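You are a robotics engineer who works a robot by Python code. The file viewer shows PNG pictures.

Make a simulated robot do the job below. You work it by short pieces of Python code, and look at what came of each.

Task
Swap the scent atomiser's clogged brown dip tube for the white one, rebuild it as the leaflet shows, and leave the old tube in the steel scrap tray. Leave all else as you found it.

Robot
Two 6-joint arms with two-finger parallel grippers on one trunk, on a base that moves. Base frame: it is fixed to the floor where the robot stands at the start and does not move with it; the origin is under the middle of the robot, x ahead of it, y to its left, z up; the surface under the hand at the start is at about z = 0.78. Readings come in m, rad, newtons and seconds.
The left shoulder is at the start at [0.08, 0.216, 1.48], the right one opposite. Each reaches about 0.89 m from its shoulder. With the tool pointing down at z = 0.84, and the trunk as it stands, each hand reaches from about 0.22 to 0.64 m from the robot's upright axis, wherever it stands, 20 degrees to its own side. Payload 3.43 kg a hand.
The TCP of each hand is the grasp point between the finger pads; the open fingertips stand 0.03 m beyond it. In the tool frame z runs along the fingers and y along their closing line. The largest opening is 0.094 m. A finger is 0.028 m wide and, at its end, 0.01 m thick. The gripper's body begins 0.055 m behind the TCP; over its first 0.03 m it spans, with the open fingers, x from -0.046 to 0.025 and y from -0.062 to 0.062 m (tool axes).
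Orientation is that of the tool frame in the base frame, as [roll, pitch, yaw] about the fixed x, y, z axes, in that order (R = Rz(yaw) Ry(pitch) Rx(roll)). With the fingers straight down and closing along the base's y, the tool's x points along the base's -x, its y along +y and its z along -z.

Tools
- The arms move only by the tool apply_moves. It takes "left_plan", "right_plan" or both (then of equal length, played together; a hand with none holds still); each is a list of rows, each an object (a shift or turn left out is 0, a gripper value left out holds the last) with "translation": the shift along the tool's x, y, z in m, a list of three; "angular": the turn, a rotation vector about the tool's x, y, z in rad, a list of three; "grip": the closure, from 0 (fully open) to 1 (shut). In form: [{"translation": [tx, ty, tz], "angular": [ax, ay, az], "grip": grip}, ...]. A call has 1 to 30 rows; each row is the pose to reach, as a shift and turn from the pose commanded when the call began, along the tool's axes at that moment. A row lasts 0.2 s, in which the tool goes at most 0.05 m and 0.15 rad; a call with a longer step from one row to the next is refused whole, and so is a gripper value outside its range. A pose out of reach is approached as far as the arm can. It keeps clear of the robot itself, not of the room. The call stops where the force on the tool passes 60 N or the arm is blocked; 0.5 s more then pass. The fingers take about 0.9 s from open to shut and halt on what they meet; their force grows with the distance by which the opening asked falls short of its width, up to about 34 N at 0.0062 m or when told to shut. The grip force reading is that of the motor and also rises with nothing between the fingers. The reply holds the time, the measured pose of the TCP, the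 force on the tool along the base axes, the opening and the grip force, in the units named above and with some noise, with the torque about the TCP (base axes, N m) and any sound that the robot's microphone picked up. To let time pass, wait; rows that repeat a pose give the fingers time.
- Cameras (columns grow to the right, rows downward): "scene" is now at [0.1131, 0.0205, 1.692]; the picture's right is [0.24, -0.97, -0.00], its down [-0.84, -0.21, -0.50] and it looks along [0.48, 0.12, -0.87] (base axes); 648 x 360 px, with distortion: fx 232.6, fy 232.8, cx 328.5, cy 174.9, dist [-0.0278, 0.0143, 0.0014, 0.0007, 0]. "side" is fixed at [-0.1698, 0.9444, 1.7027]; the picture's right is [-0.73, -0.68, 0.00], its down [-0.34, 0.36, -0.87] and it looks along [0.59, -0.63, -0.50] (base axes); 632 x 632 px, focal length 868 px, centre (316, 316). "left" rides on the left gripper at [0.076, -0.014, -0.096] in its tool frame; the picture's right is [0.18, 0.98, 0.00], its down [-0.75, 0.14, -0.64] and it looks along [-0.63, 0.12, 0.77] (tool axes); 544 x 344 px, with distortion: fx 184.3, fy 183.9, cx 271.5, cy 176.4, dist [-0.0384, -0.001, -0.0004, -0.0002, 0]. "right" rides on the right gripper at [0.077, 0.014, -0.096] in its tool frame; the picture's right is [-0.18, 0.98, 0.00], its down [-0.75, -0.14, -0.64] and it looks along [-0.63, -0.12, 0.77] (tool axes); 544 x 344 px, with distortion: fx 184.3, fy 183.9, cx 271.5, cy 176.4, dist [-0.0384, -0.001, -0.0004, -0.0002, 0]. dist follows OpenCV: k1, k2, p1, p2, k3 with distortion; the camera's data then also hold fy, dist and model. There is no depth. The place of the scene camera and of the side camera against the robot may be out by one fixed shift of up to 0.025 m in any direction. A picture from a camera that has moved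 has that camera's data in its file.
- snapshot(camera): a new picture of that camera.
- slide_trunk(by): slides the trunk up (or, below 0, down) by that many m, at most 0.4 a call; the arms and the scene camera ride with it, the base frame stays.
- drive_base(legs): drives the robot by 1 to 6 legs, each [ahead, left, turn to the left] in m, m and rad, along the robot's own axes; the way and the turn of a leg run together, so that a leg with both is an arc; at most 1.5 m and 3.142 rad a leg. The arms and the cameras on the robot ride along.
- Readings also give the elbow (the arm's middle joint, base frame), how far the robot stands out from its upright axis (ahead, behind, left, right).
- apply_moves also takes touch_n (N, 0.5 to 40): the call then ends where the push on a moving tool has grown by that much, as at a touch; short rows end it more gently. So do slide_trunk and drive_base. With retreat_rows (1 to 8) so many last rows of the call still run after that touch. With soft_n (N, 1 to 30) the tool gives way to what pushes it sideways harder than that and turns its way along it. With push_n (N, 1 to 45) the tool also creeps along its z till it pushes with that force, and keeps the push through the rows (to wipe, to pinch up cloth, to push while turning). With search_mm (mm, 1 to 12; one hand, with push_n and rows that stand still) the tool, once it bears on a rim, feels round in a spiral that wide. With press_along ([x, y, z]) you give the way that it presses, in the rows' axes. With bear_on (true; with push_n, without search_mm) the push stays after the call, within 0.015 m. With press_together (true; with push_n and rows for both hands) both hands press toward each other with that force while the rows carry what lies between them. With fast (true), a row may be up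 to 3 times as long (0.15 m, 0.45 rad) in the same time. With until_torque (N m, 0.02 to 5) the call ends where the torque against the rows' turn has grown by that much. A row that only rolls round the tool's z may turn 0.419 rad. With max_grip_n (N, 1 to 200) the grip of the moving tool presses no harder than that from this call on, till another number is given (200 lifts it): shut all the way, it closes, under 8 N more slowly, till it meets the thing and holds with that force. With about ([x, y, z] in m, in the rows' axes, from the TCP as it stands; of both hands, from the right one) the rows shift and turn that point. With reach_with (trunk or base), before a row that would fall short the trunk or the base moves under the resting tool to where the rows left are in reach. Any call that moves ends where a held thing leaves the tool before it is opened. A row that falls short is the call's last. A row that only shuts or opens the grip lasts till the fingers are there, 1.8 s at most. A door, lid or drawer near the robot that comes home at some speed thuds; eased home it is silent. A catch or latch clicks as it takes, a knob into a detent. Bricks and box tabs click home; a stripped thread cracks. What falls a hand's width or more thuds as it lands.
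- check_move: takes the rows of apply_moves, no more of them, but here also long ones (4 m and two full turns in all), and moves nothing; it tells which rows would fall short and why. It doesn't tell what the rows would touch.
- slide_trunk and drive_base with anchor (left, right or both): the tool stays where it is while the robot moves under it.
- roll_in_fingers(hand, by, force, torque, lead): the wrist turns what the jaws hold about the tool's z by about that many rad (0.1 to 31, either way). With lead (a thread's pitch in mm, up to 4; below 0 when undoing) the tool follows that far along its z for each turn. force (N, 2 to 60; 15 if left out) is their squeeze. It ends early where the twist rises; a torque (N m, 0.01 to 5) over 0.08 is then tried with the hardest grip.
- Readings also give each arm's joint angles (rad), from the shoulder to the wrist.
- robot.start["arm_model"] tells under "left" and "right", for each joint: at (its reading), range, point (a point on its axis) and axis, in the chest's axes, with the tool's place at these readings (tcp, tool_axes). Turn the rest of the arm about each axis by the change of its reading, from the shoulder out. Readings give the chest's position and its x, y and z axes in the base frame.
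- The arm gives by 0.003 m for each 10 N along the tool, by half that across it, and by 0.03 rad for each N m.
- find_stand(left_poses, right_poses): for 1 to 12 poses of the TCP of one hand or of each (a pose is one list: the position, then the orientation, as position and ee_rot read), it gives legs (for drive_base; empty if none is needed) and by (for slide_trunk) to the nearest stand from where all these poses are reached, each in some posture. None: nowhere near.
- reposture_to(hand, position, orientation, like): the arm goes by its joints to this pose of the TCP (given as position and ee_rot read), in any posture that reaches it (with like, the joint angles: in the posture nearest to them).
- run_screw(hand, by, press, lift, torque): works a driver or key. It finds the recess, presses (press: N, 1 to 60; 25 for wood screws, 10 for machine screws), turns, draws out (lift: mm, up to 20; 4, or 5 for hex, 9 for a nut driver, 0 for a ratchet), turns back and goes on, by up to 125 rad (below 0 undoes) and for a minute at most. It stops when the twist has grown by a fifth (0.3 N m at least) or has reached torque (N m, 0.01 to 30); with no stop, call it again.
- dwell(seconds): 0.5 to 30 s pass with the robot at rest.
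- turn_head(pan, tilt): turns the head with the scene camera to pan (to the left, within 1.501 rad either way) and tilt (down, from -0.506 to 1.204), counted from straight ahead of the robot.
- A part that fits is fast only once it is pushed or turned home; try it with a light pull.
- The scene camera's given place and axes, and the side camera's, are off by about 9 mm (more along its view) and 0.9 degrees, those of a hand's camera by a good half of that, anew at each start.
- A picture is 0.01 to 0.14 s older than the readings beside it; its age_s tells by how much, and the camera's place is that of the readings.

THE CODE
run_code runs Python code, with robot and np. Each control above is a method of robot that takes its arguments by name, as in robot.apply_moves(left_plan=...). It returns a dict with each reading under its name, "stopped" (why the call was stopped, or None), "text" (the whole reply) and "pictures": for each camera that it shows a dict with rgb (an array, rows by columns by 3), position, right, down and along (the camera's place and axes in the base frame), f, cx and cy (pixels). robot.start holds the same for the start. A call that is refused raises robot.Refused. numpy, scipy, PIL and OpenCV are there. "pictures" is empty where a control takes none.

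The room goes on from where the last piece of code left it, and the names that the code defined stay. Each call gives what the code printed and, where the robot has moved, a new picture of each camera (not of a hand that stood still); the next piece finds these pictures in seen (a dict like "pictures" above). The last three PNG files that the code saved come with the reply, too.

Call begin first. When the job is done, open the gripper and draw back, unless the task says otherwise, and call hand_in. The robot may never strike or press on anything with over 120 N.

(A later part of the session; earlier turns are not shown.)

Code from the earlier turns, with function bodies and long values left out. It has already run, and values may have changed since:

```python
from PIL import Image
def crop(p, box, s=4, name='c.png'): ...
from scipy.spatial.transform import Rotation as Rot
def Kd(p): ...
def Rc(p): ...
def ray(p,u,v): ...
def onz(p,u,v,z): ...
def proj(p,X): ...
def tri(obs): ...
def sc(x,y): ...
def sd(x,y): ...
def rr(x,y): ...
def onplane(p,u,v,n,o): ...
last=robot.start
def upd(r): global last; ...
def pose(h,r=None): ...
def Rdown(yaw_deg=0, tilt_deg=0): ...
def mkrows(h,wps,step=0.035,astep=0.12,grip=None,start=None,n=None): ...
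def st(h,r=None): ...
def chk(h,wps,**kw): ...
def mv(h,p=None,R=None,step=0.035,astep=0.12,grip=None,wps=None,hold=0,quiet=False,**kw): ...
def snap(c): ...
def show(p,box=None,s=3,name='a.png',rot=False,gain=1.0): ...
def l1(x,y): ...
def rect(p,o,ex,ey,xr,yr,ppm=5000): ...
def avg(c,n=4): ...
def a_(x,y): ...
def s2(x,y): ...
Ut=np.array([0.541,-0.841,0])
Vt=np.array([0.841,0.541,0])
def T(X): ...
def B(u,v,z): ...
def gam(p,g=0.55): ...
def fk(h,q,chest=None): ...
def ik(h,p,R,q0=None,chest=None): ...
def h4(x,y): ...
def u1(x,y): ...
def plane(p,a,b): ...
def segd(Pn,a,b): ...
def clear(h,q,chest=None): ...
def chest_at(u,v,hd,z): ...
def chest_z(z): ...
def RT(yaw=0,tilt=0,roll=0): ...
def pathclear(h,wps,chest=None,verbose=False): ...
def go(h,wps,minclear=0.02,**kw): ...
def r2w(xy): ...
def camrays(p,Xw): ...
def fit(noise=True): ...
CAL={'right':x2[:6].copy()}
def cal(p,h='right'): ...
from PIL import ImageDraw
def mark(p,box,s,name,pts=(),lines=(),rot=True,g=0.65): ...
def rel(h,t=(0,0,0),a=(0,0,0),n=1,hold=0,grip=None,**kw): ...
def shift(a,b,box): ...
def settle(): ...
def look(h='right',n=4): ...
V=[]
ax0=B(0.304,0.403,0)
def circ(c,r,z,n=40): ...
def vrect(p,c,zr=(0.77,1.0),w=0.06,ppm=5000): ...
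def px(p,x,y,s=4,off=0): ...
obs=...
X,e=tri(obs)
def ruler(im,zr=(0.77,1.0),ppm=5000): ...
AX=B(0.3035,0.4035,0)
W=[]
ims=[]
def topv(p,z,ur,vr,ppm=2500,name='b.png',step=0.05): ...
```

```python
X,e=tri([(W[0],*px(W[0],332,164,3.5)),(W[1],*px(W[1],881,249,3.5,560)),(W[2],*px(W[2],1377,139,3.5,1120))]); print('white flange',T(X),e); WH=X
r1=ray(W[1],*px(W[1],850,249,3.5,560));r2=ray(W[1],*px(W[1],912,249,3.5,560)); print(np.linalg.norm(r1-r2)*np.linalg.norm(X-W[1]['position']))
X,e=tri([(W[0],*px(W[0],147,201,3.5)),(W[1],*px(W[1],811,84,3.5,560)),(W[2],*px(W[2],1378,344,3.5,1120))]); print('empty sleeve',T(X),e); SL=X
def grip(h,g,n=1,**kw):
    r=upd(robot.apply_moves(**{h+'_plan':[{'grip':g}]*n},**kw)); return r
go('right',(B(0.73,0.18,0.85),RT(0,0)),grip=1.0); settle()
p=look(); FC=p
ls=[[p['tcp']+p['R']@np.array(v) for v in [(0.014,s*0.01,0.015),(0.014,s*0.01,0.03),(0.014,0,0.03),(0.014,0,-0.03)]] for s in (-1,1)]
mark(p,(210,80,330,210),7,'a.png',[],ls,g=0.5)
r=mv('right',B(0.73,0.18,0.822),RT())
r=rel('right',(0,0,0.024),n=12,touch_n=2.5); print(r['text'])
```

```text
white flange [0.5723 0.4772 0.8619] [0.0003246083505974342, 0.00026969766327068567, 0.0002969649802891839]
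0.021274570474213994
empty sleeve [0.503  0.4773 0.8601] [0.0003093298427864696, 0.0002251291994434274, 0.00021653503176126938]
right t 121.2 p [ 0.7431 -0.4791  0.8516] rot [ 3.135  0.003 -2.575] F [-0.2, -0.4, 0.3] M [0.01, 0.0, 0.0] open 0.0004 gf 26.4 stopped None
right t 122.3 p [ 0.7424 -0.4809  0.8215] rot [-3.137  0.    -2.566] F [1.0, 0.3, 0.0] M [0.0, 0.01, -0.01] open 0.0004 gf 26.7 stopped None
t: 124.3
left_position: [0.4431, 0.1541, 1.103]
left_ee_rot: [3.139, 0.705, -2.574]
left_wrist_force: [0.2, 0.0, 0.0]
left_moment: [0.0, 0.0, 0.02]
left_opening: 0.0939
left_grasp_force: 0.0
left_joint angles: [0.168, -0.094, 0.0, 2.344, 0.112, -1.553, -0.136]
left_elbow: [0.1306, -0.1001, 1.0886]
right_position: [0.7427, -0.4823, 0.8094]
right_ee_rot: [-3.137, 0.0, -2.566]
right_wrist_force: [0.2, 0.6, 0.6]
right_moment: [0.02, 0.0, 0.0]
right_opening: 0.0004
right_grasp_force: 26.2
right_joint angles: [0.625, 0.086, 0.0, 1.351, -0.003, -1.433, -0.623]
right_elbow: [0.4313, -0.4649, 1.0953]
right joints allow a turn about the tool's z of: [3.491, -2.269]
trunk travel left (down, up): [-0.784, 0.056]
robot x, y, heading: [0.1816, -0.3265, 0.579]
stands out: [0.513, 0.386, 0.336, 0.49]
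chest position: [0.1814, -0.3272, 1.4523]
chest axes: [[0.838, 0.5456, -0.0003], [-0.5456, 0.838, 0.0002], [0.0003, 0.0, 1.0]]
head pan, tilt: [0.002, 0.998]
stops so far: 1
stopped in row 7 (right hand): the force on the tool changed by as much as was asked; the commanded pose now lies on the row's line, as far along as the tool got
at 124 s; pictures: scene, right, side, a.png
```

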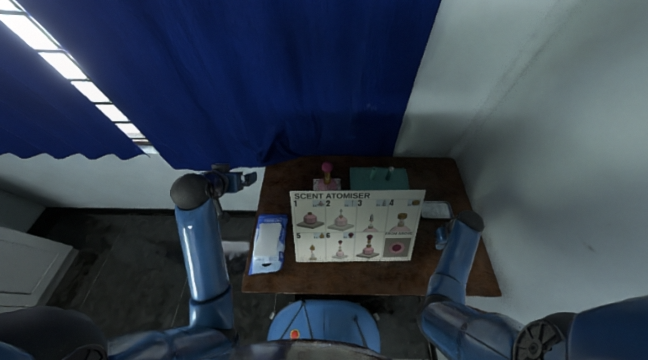

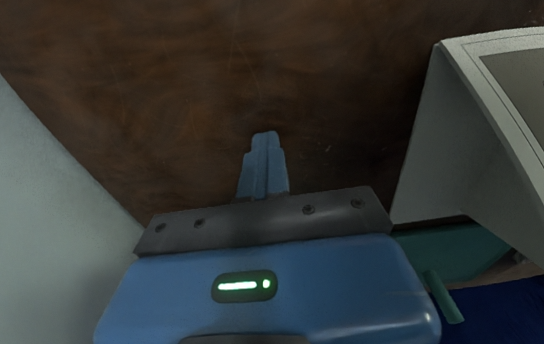

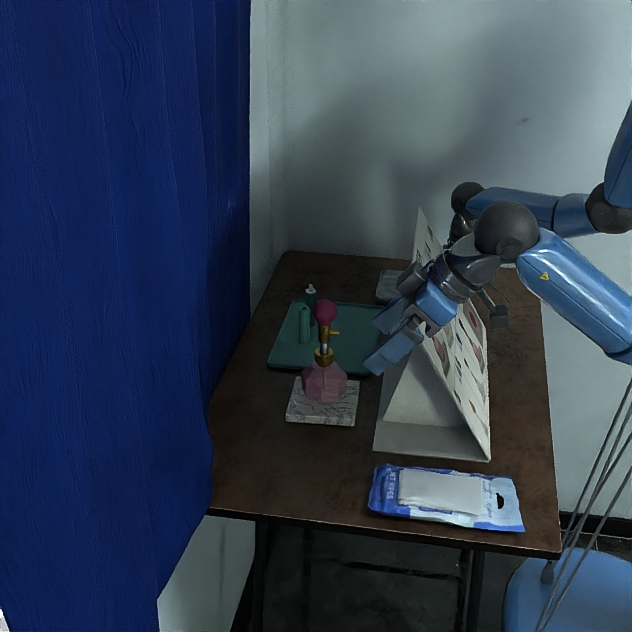

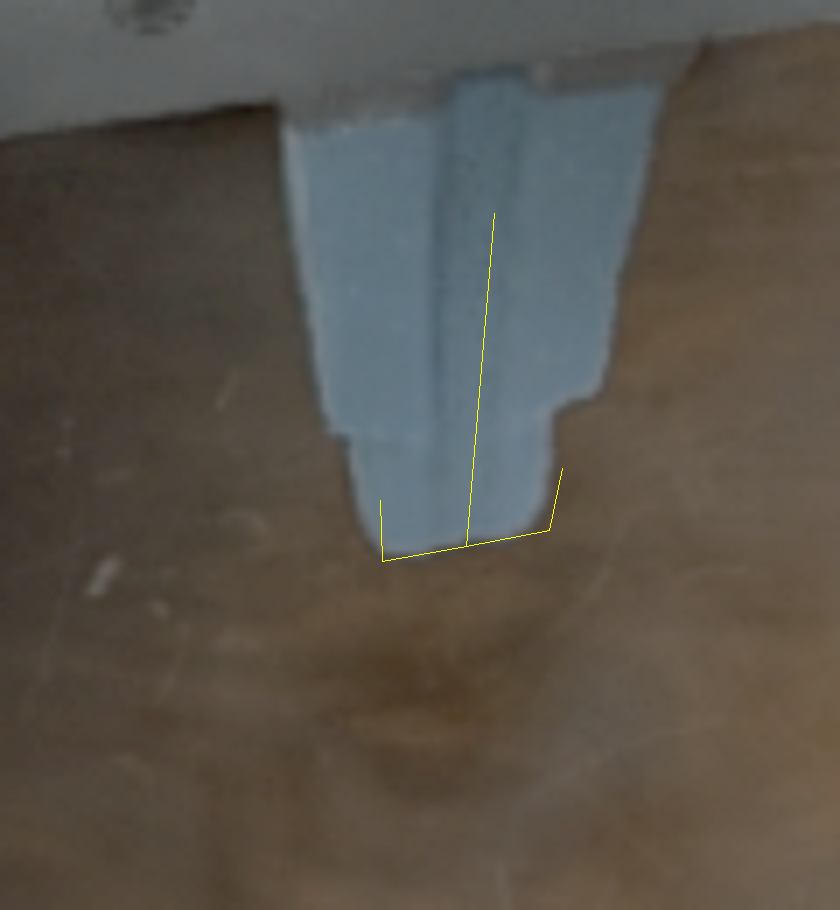

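```python
ZT=0.7795
ms=[(p['R'].T@(p['position']-p['tcp']),Rot.from_matrix(p['R'].T@Rc(p).T)) for p in V+W+[FC]]
MT=np.mean([m[0] for m in ms],0); MR=Rot.concatenate([m[1] for m in ms]).mean().as_matrix(); print(MT,np.std([m[0] for m in ms],0),(Rot.from_matrix(MR).inv()*Rot.concatenate([m[1] for m in ms])).as_rotvec().std(0))
def toolcam(p):
    q=dict(p); q['position']=MT.copy(); q['right'],q['down'],q['along']=MR.T; return q
def campose(p):
    R=Rc(p).T@MR.T; return p['position']-R@MT,R
rel('right',(0,0,-0.03))
go('right',[(B(0.73,0.22,0.96),RT()),(B(0.70,0.38,1.04),RT()),(B(0.5,0.4035,1.05),RT()),(AX+[0,0,1.05],RT(3))],grip=0.25)
settle(); mv('right',AX+[0,0,0.987],RT(3),step=0.02); settle(); p=look(); print(T(p['tcp']),T(campose(p)[0]))
q=toolcam(p); o=last['right_opening']/2
ls=[[np.array(v) for v in [(0.014,s*o,-0.03),(0.014,s*o,0.03),(-0.014,s*o,0.03),(-0.014,s*o,-0.03)]] for s in (-1,1)]
def sph(q,c,r):
    d=c-q['position'];L=np.linalg.norm(d);d/=L;a=np.cross(d,[0,1,0.1]);a/=np.linalg.norm(a);b=np.cross(d,a)
    return [c+r/np.sqrt(1-(r/L)**2)*(a*np.cos(t)+b*np.sin(t)) for t in np.linspace(0,2*np.pi,50)]
mark(q,(190,70,360,220),6,'a.png',[],ls+[sph(q,np.array([0,0,0.015]),0.0212)])
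```

```text
[ 0.0779  0.0186 -0.1073] [0.0008 0.0006 0.0007] [0.0014 0.0014 0.0012]
right t 130.0 p [ 0.7008 -0.0004  1.0468] rot [ 3.14   0.    -2.516] F [0.1, 0.2, 0.0] M [0.04, -0.01, -0.02] open 0.0705 gf 0.0 stopped None
right t 131.5 p [ 0.7004 -0.002   0.9874] rot [ 3.14  -0.002 -2.516] F [0.0, 0.0, -0.4] M [0.0, 0.05, 0.02] open 0.0705 gf 0.0 stopped None
[0.3043 0.4027 0.9877] [0.304  0.404  0.9881]
at 132 s; pictures: scene, right, side, a.png
```

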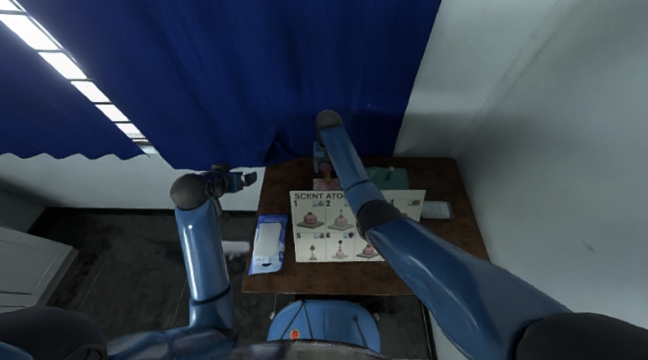

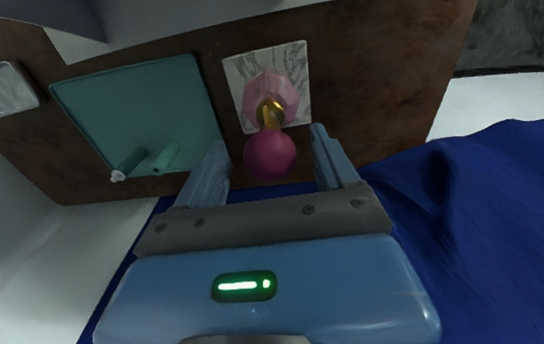

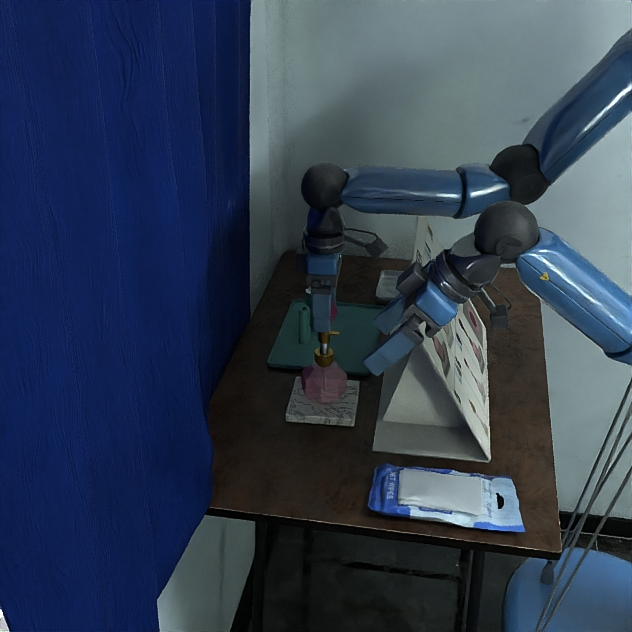

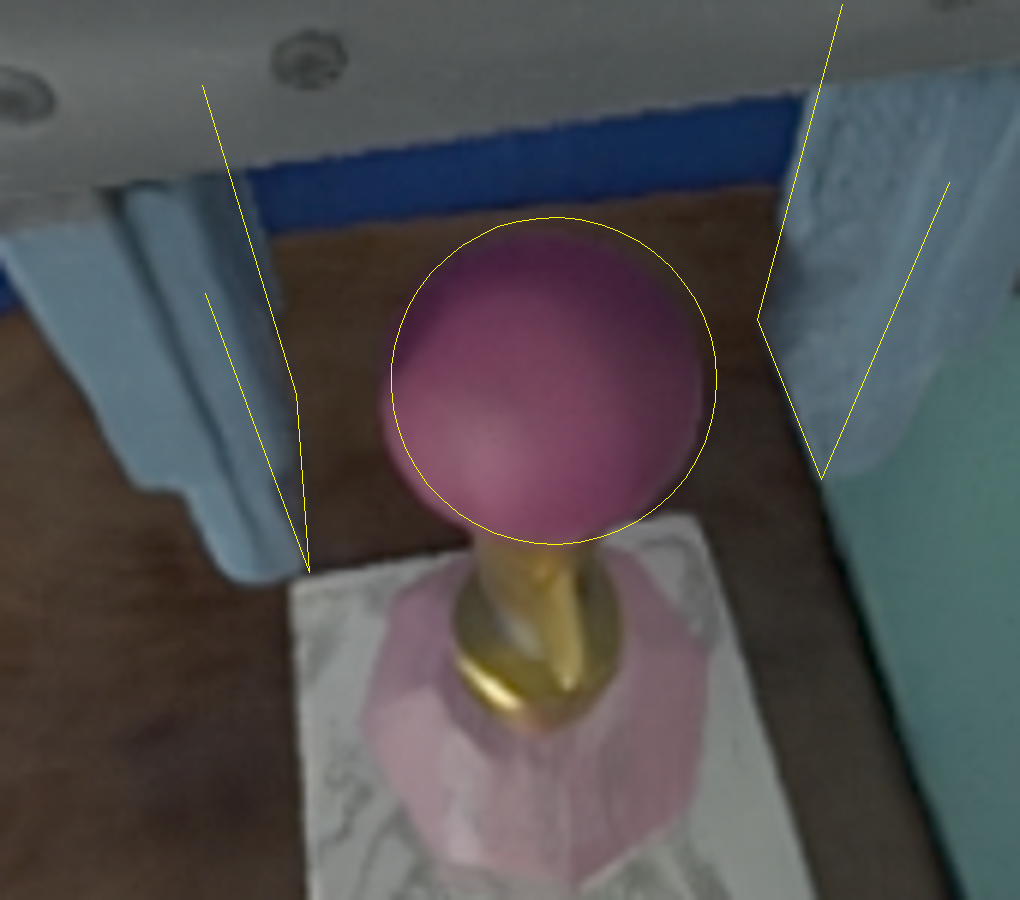

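```python
def F(h='right',s=0.6):
    r=upd(robot.dwell(seconds=s)); f=np.array(r[h+'_mean force']); return np.array([f@Ut,f@Vt,f[2]])
def snd(r):
    return [l for l in r['text'].split('\n') if any(k in l for k in ('sound','heard','click','microphone','stopped','thud','left the'))]
D0=avg('side',6)
rel('right',(0,0.0012,0)); print(F())
r=grip('right',1.0,max_grip_n=14); st('right'); print(F(),last['right_opening'],last['right_grasp_force'],snd(r))
BULB0=look()
for i in range(4):
    r=rel('right',(0,0,-0.001)); f=F(); d=avg('side',2)
    print(i,T(pose('right')[0]),f,last['right_opening'],shift(D0,d,(283,385,362,430)),snd(r))
    if abs(f[2])>12: break
```

```text
[-0.3269 -0.194  -0.2   ]
right t 135.3 p [0.7001 0.0002 0.9878] rot [-3.141 -0.004 -2.515] F [-0.3, 0.6, -0.5] M [0.01, 0.04, 0.0] open 0.0414 gf 12.9 stopped None
[ 0.0629 -0.6231  0.15  ] 0.0414 13.1 []
0 [0.3036 0.4025 0.9906] [ 0.2795  0.2126 -0.33  ] 0.0414 [-0.0281  0.037 ] ['heard: pop']
1 [0.3027 0.4026 0.9922] [ 0.1893  0.2943 -0.36  ] 0.0414 [-0.027   0.0265] []
2 [0.3021 0.4033 0.991 ] [-0.1796  0.1274 -0.1   ] 0.0414 [-0.0149  0.0028] []
3 [0.3021 0.402  0.9916] [0.0741 0.7252 0.52  ] 0.0414 [-0.0236  0.016 ] []
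at 142 s; pictures: scene, right, side
```

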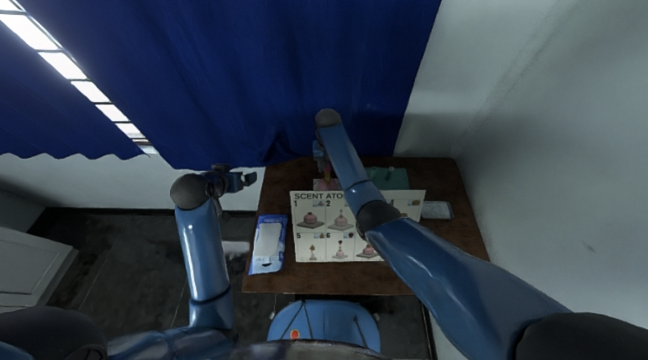

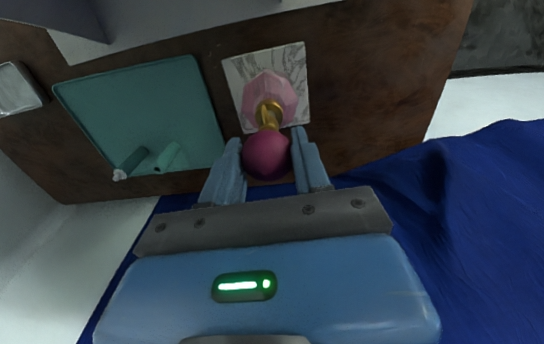

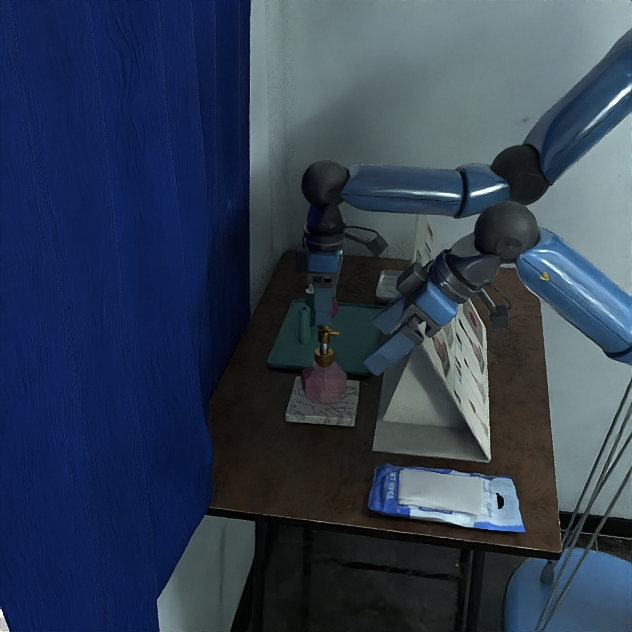

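```python
r=rel('right',(0,0,-0.018),n=6,touch_n=5); print(snd(r),F())
r=rel('right',(0,0,-0.02),n=2); print(snd(r),F()); print(T(pose('right')[0]))
def sideshot(name='a.png',box=(285,265,365,405),s=8):
    d=avg('side',6); show(gam(d,0.65),box,s,name); return d
d=sideshot(); p=look(); BULB1=p; mark(p,(210,60,330,200),7,'b.png')
```

```text
[] [ 0.3797 -0.1491 -0.45  ]
[] [-0.1334  0.0145 -0.29  ]
[0.3032 0.4027 1.031 ]
at 146 s; pictures: scene, right, side, a.png, b.png
```

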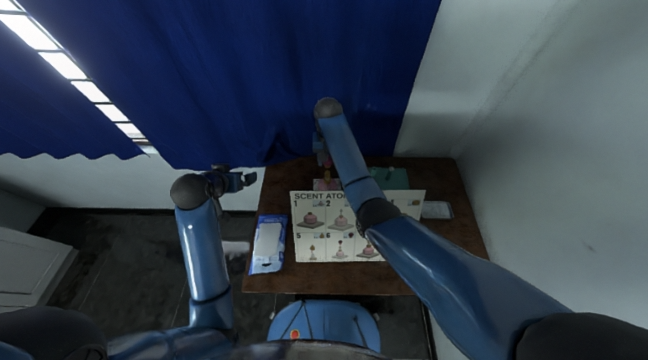

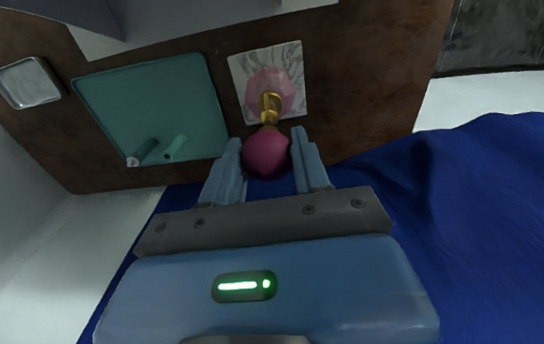

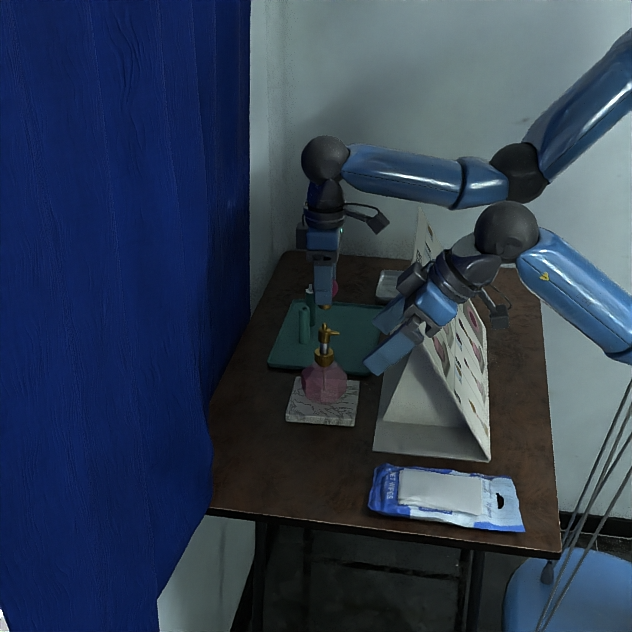

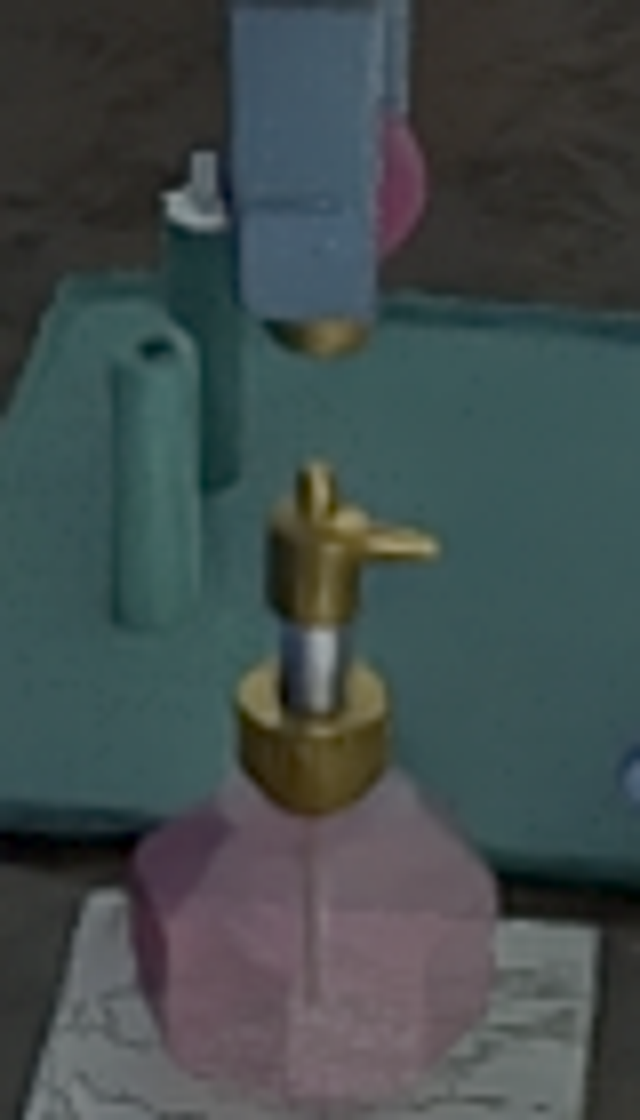

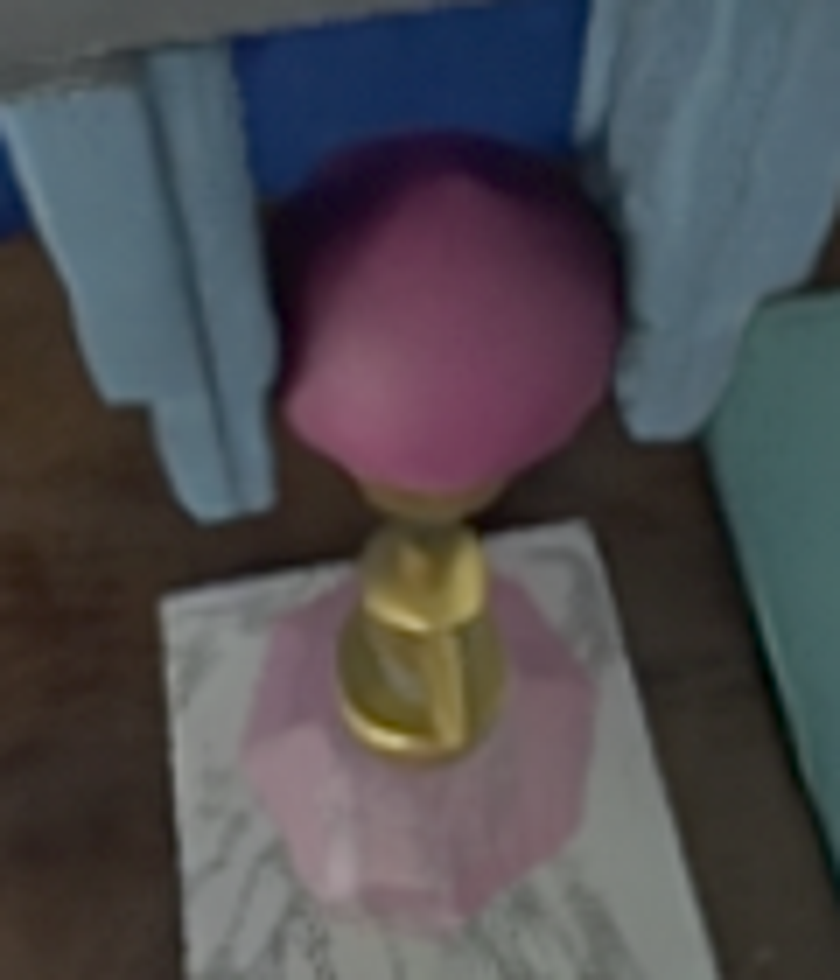

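```python
PK={'bulb':(0.80,0.13),'head':(0.80,0.21),'collar':(0.715,0.13),'pump':(0.715,0.21)}
def to_park(name,z,yaw=3):
    u,v=PK[name]
    a=go('right',[(B(0.45,0.4035,1.04),RT(yaw)),(B(0.71,0.37,1.04),RT(yaw)),(B(u,v+0.04,0.95),RT(yaw))],step=0.03,quiet=True)
    if a is None: raise Exception('blocked')
    settle(); a=go('right',(B(u,v,z),RT(yaw)),step=0.025,quiet=True); settle()
    if a is None: raise Exception('blocked')
    print(T(pose('right')[0]),last['right_ee_rot'],last['right_opening'])
def from_park(z=1.04,yaw=3,**kw):
    t=T(pose('right')[0])
    a=go('right',[(B(t[0],t[1],0.90),RT(yaw)),(B(t[0],t[1]+0.04,0.95),RT(yaw)),(B(0.71,0.37,1.04),RT(yaw))],step=0.03,quiet=True,**kw)
    if a is None: raise Exception('blocked')
    a=go('right',[(B(0.45,0.4035,1.04),RT(yaw)),(AX+[0,0,z],RT(yaw))],step=0.03,quiet=True,**kw); settle()
    if a is None: raise Exception('blocked')
    print(T(pose('right')[0]),last['right_ee_rot'],last['right_opening'])
to_park('bulb',0.842)
p=look(); print(shift(BULB1,p,(250,135,285,175)))
r=rel('right',(0,0,0.016),n=16,touch_n=1.8); print(snd(r),T(pose('right')[0]),F())
p=look(); mark(p,(210,60,330,200),7,'b.png')
```

```text
[0.8018 0.1285 0.843 ] [-3.14, 0.0, -2.519] 0.0414
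[-1.9183  3.7291]
["stopped in row 14 (right hand): the force on the tool changed by as much as was asked; the commanded pose now lies on the row's line, as far along as the tool got"] [0.8024 0.129  0.8294] [-0.39   -0.0702  0.67  ]
at 157 s; pictures: scene, right, side, b.png
```

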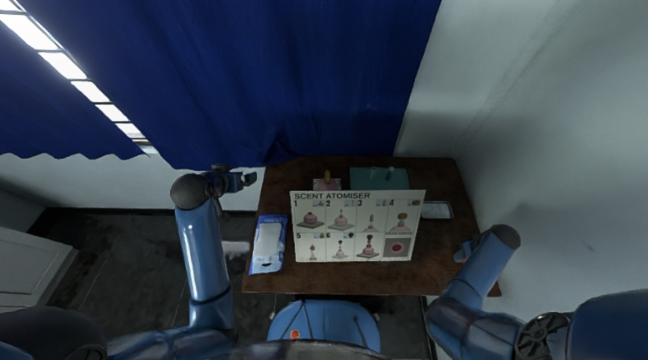

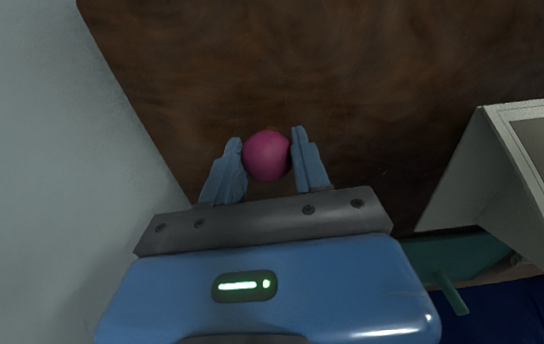

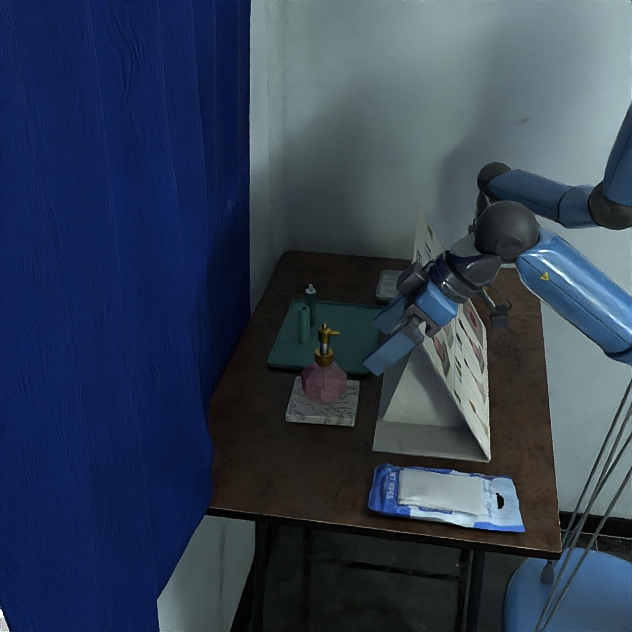

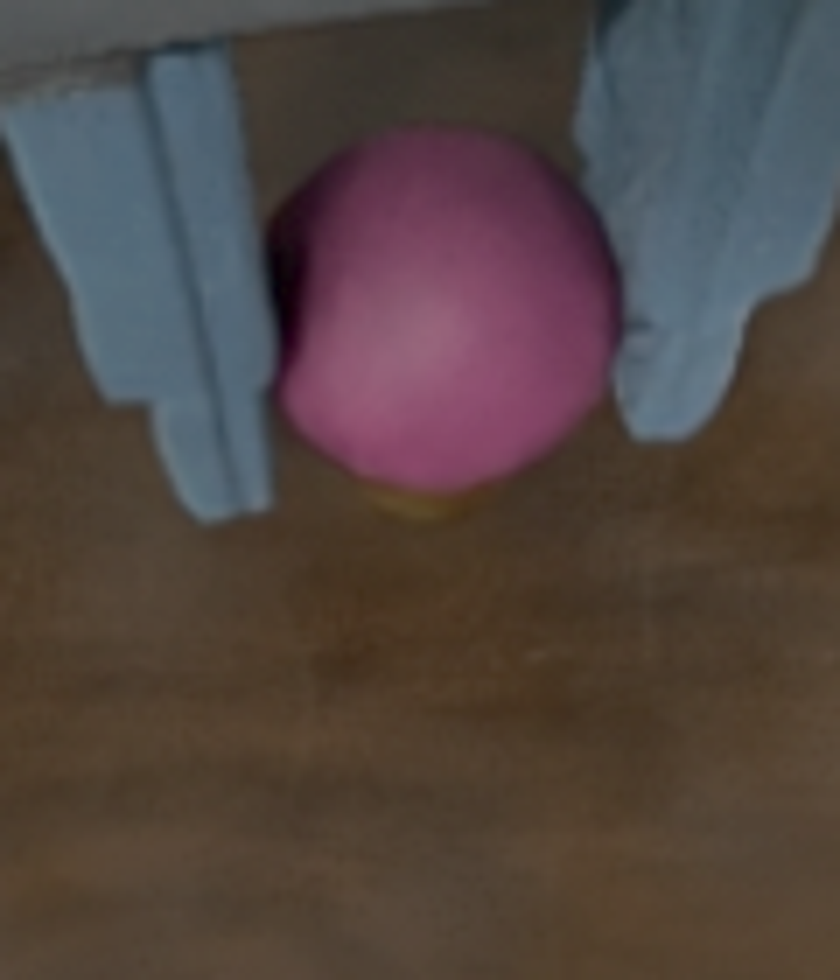

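```python
def g_of(w): return float(np.clip(1-w/0.094,0,1))
def release(h='right',extra=0.018):
    w=last[h+'_opening']
    rows=[{'grip':g_of(w+e)} for e in (0.003,0.005,0.008,0.012,extra)]
    r=upd(robot.apply_moves(**{h+'_plan':rows})); settle(); return r
PARK={}
PARK['bulb']=(campose(p),pose('right'),p)
r=release(); print(snd(r),last['right_opening']); p1=look(); PARK['bulb_open']=p1
mark(p1,(210,60,330,200),5,'a.png')
rel('right',(0,0,-0.05),n=4); settle(); p=look(); mark(p,(210,60,330,200),5,'b.png')
```

```text
[] 0.0592
at 161 s; pictures: scene, right, side, a.png, b.png
```

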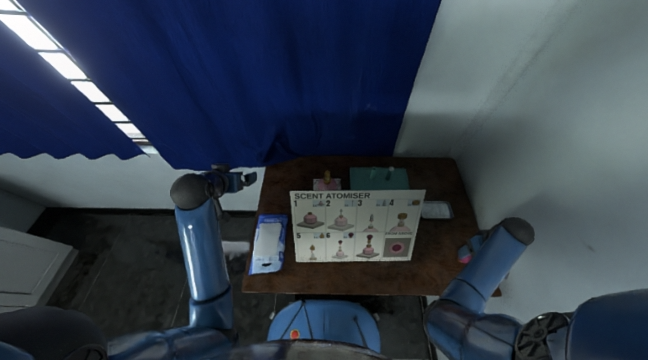

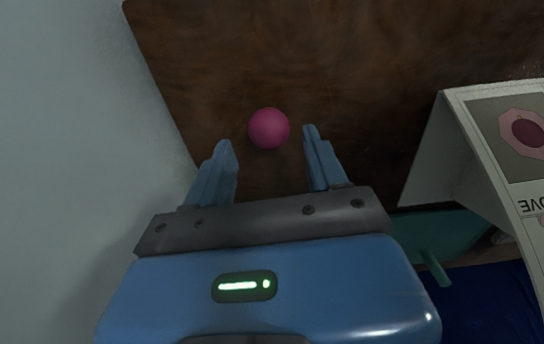

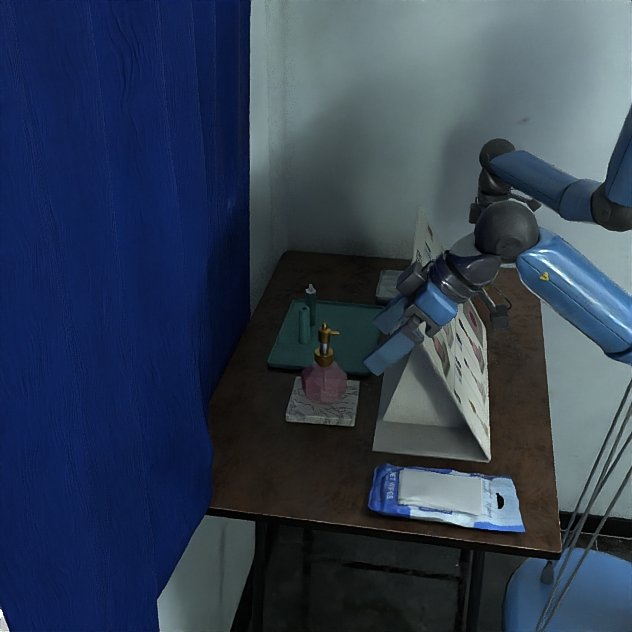

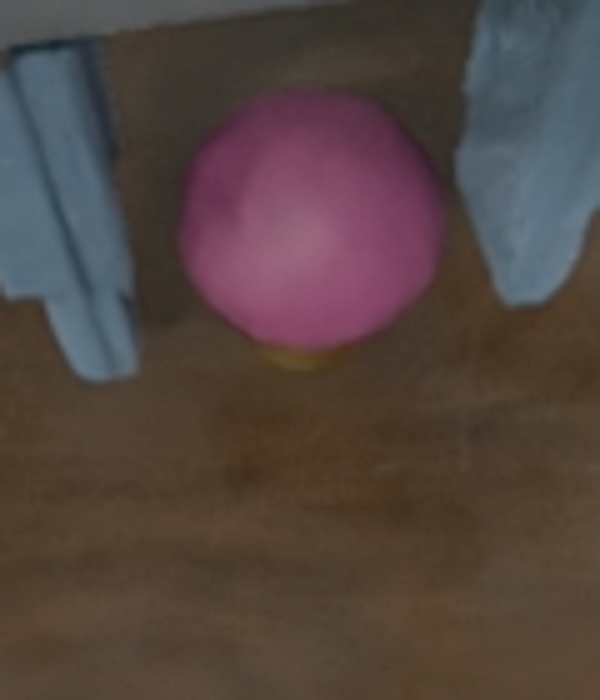

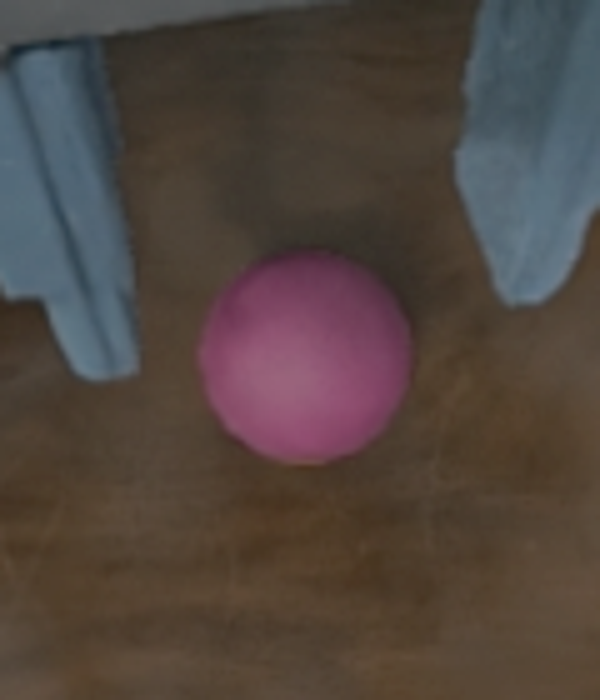

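```python
from_park(1.0,grip=g_of(0.045))
mv('right',AX+[0,0,0.947],RT(3),step=0.02); settle(); p=look(); print(T(p['tcp']),T(campose(p)[0]))
def tv(p,name,circles=(),box=(235,95,305,185),s=12,off=(0,0),g=0.65,extra=()):
    q=toolcam(p); ls=[circ(off,r,z) for r,z in circles]+list(extra)
    mark(q,box,s,name,[np.array([off[0],off[1],z]) for r,z in circles],ls,g=g)
zt=campose(p)[0][2]
tv(p,'a.png',[(0.0095,zt-0.937),(0.0168,zt-0.892),(0.004,zt-0.947)]); tv(p,'b.png')
```

```text
[0.3037 0.4027 1.0005] [3.138, 0.002, -2.513] 0.0454
right t 168.9 p [ 0.701 -0.001  0.949] rot [ 3.137 -0.002 -2.521] F [-0.1, 0.5, 0.2] M [-0.01, -0.01, -0.02] open 0.0454 gf 0.1 stopped None
[0.3042 0.4039 0.9491] [0.3039 0.4034 0.9488]
at 169 s; pictures: scene, right, side, a.png, b.png
```

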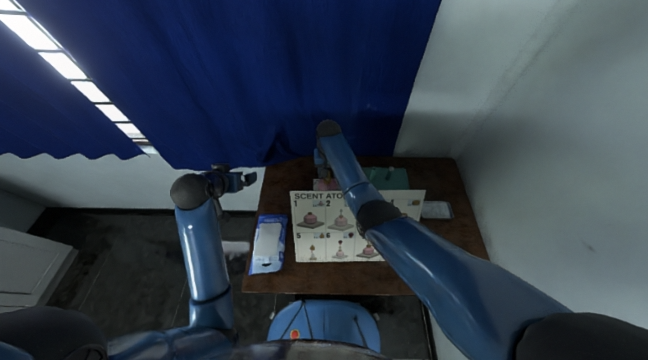

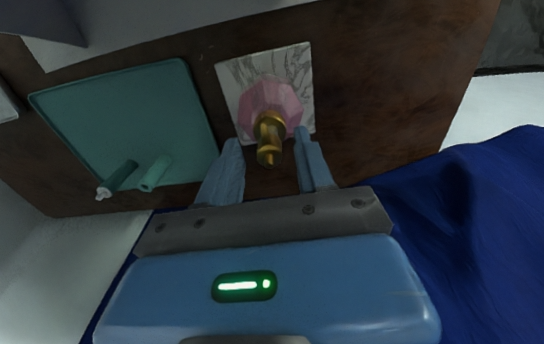

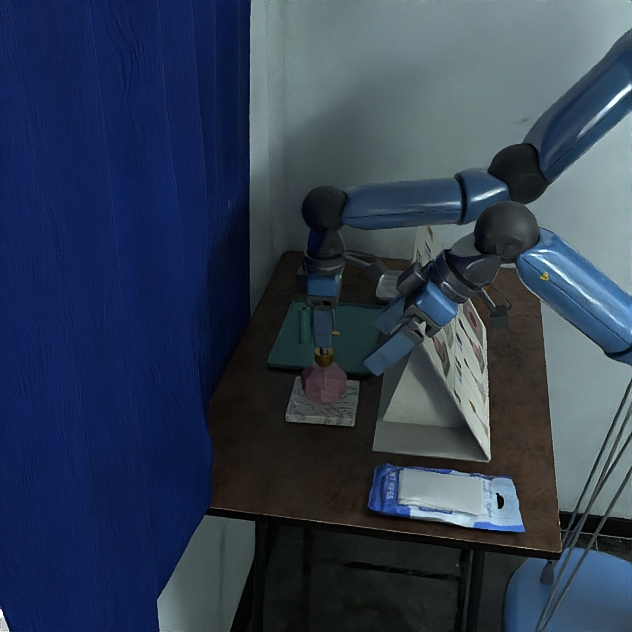

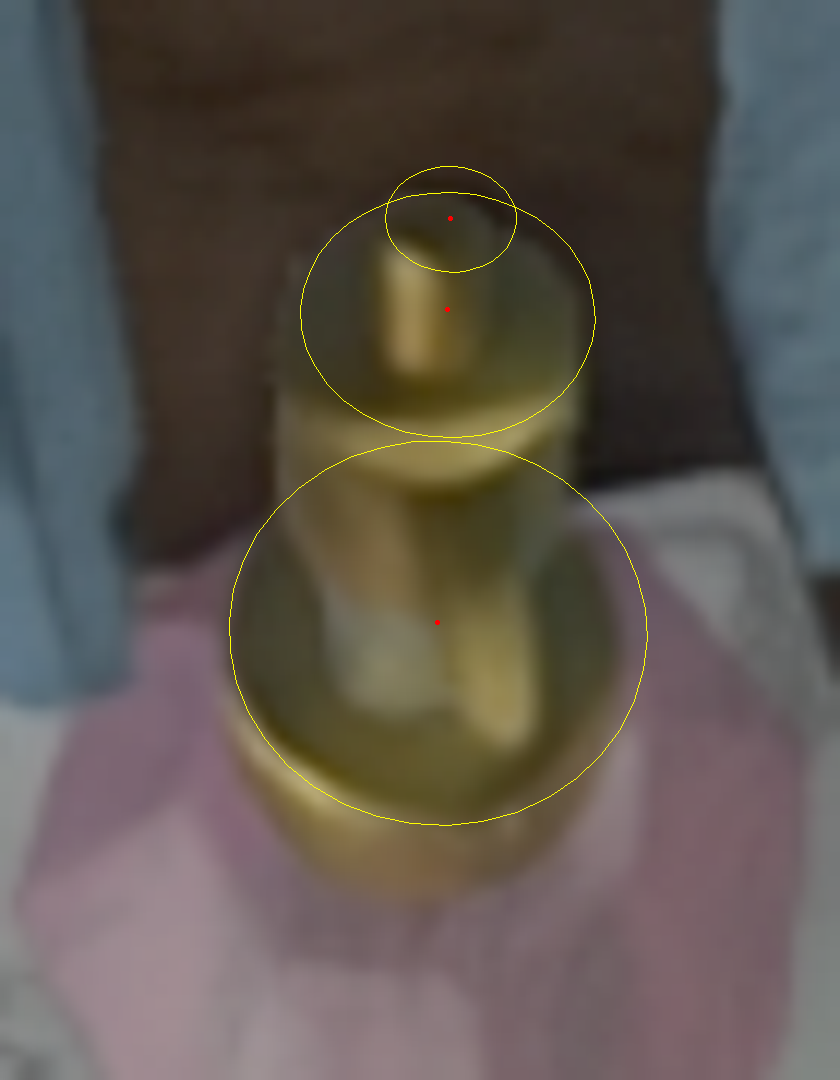

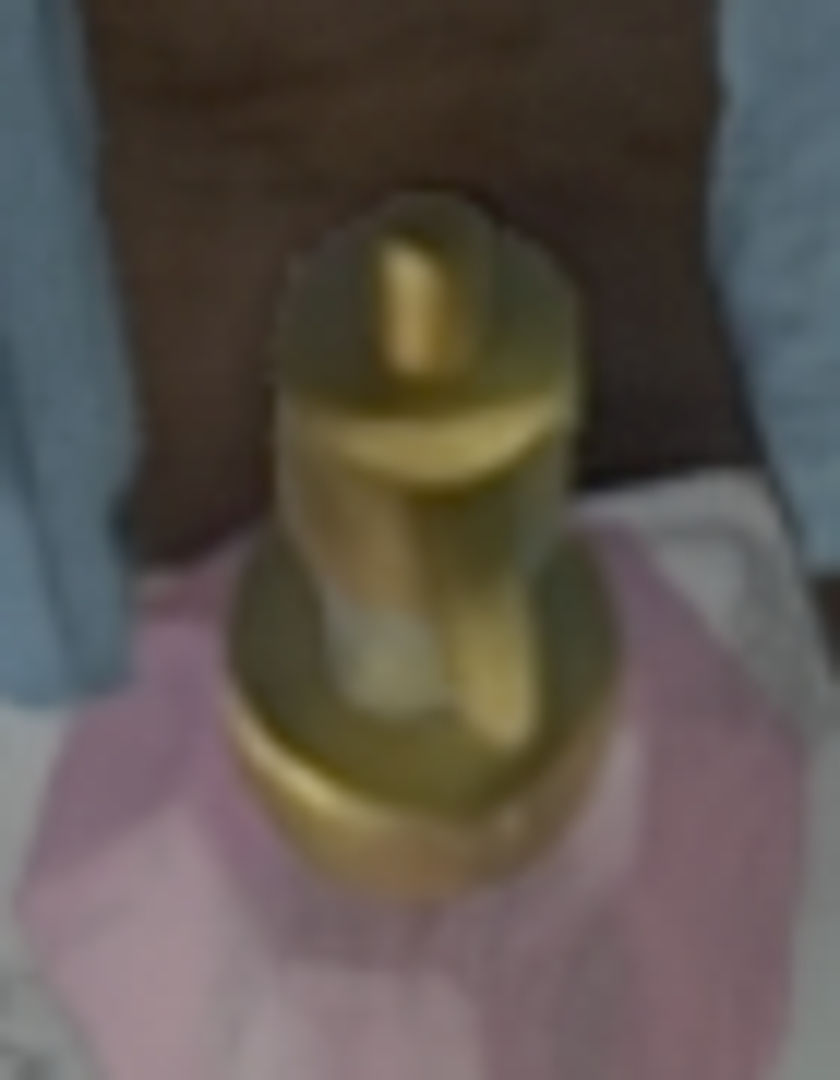

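```python
rel('right',(0,0.001,0.0015)); print(F())
HEAD_open=look(); DH0=avg('side',6)
r=grip('right',1.0,max_grip_n=16); print(F(),last['right_opening'],last['right_grasp_force'],snd(r))
HEAD0=look(); print(T(HEAD0['tcp']),T(campose(HEAD0)[0])); tv(HEAD0,'a.png',[(0.0095,0.0125),(0.004,0.002)],s=8)
def pull(n,step=0.001,lim=12):
    for i in range(n):
        r=rel('right',(0,0,-step)); f=F(); d=avg('side',2)
        print(i,T(pose('right')[0]),f,last['right_opening'],shift(D0,d,(283,385,362,430)),snd(r),snd(last))
        if abs(f[2])>lim: break
pull(4)
```

```text
[-0.2999 -0.3184  0.09  ]
[ 0.4514 -1.313   0.02  ] 0.0202 16.2 []
[0.3016 0.4021 0.9485] [0.3024 0.404  0.9492]
0 [0.3016 0.4021 0.9485] [-0.0819 -0.7558 -2.24  ] 0.0202 [0.0207 0.0376] [] []
1 [0.3016 0.4021 0.9489] [-0.3609 -1.5038 -4.32  ] 0.0202 [-0.0135  0.0467] [] []
2 [0.3018 0.4033 0.9492] [-0.1934 -1.9088 -4.3   ] 0.0202 [-0.0145  0.0224] [] []
3 [0.3026 0.4037 0.9491] [-0.0697 -2.0122 -4.38  ] 0.0202 [-0.0048  0.0422] [] []
at 178 s; pictures: scene, right, side, a.png
```

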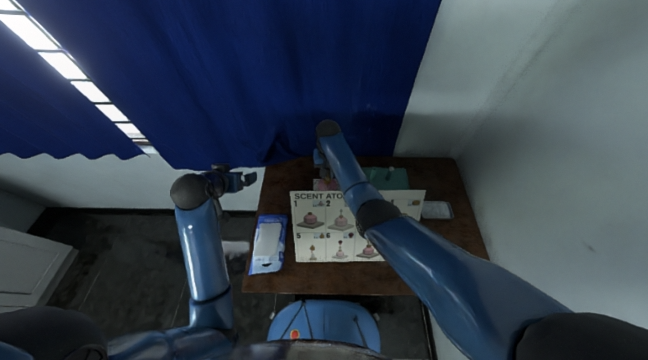

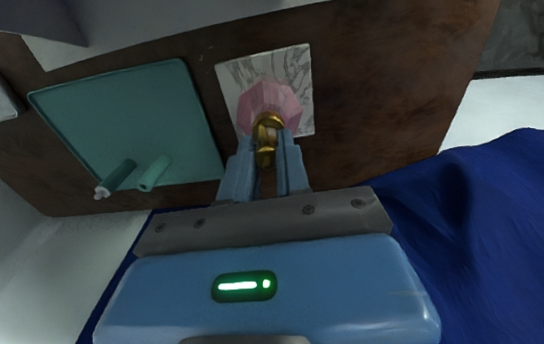

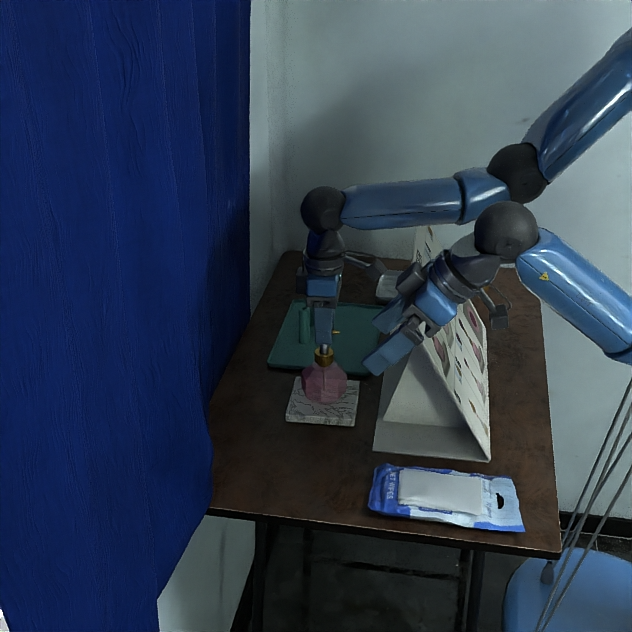

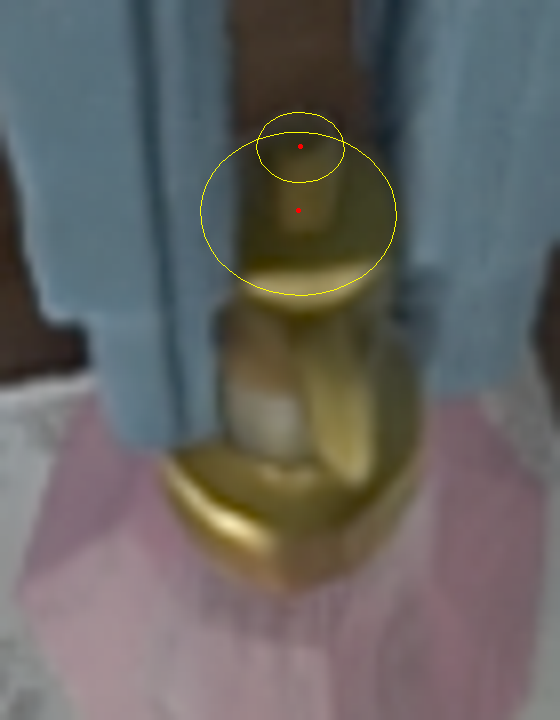

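```python
def pull(n,step=0.001,lim=12):
    for i in range(n):
        r=rel('right',(0,0,-step)); f=F(); d=avg('side',2)
        print(i,T(pose('right')[0]),f,last['right_moment'],last['right_opening'],shift(D0,d,(283,385,362,430)),snd(r),snd(last))
        if abs(f[2])>lim or any('pop' in s for s in snd(r)+snd(last)): break
pull(4,lim=10)
```

```text
0 [0.3022 0.4025 0.9493] [-0.0128 -0.7408 -5.3   ] [0.0, 0.0, 0.0] 0.0202 [-0.0263  0.0335] [] []
1 [0.3022 0.4026 0.9497] [ 0.0009 -1.0707 -6.71  ] [-0.03, 0.05, -0.03] 0.0202 [0.0199 0.015 ] [] []
2 [0.3031 0.4026 0.9549] [0.6813 1.7614 2.35  ] [0.03, -0.08, -0.01] 0.0202 [-0.0126  0.0213] [] []
3 [0.3031 0.4025 0.9549] [0.2555 2.3564 1.32  ] [0.04, -0.08, -0.02] 0.0202 [0.0246 0.0422] [] []
at 182 s; pictures: scene, right, side
```

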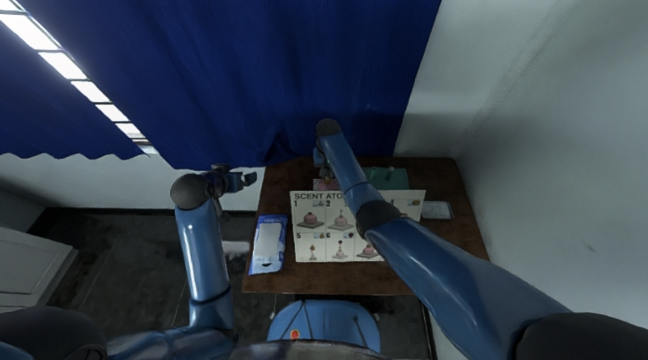

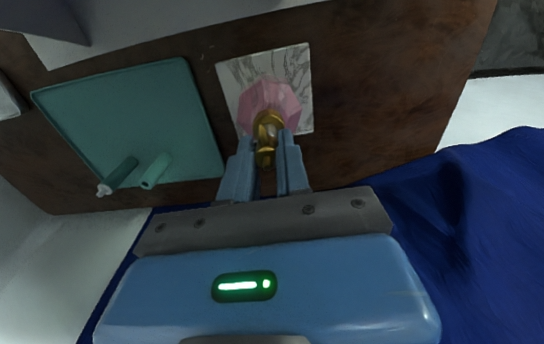

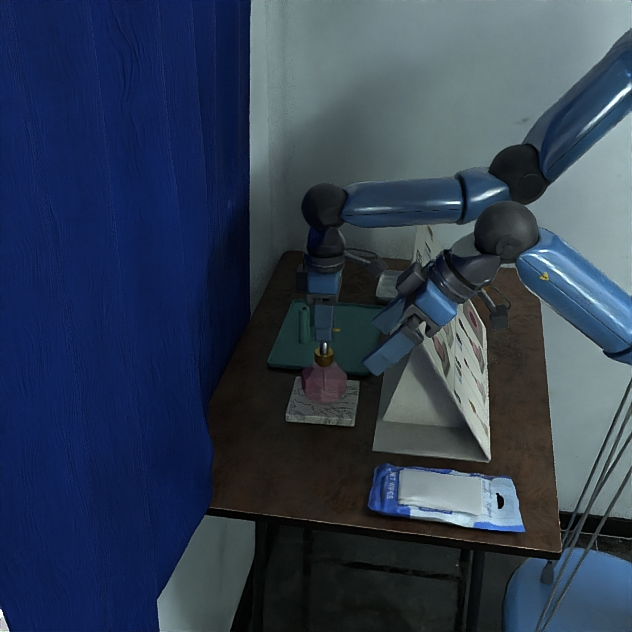

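```python
pull(4,step=0.002,lim=10)
r=rel('right',(0,0,-0.022),n=5,touch_n=6); print(snd(r),F(),T(pose('right')[0]))
d=sideshot(); HEAD1=look(); tv(HEAD1,'b.png',s=9)
```

```text
0 [0.302  0.4035 0.9551] [-0.0345  3.1255 -0.62  ] [0.06, -0.07, -0.03] 0.0202 [0.0139 0.0153] ['heard: pop'] []
[] [-0.1665 -0.3328 -0.41  ] [0.3015 0.4018 0.9795]
at 186 s; pictures: scene, right, side, a.png, b.png
```

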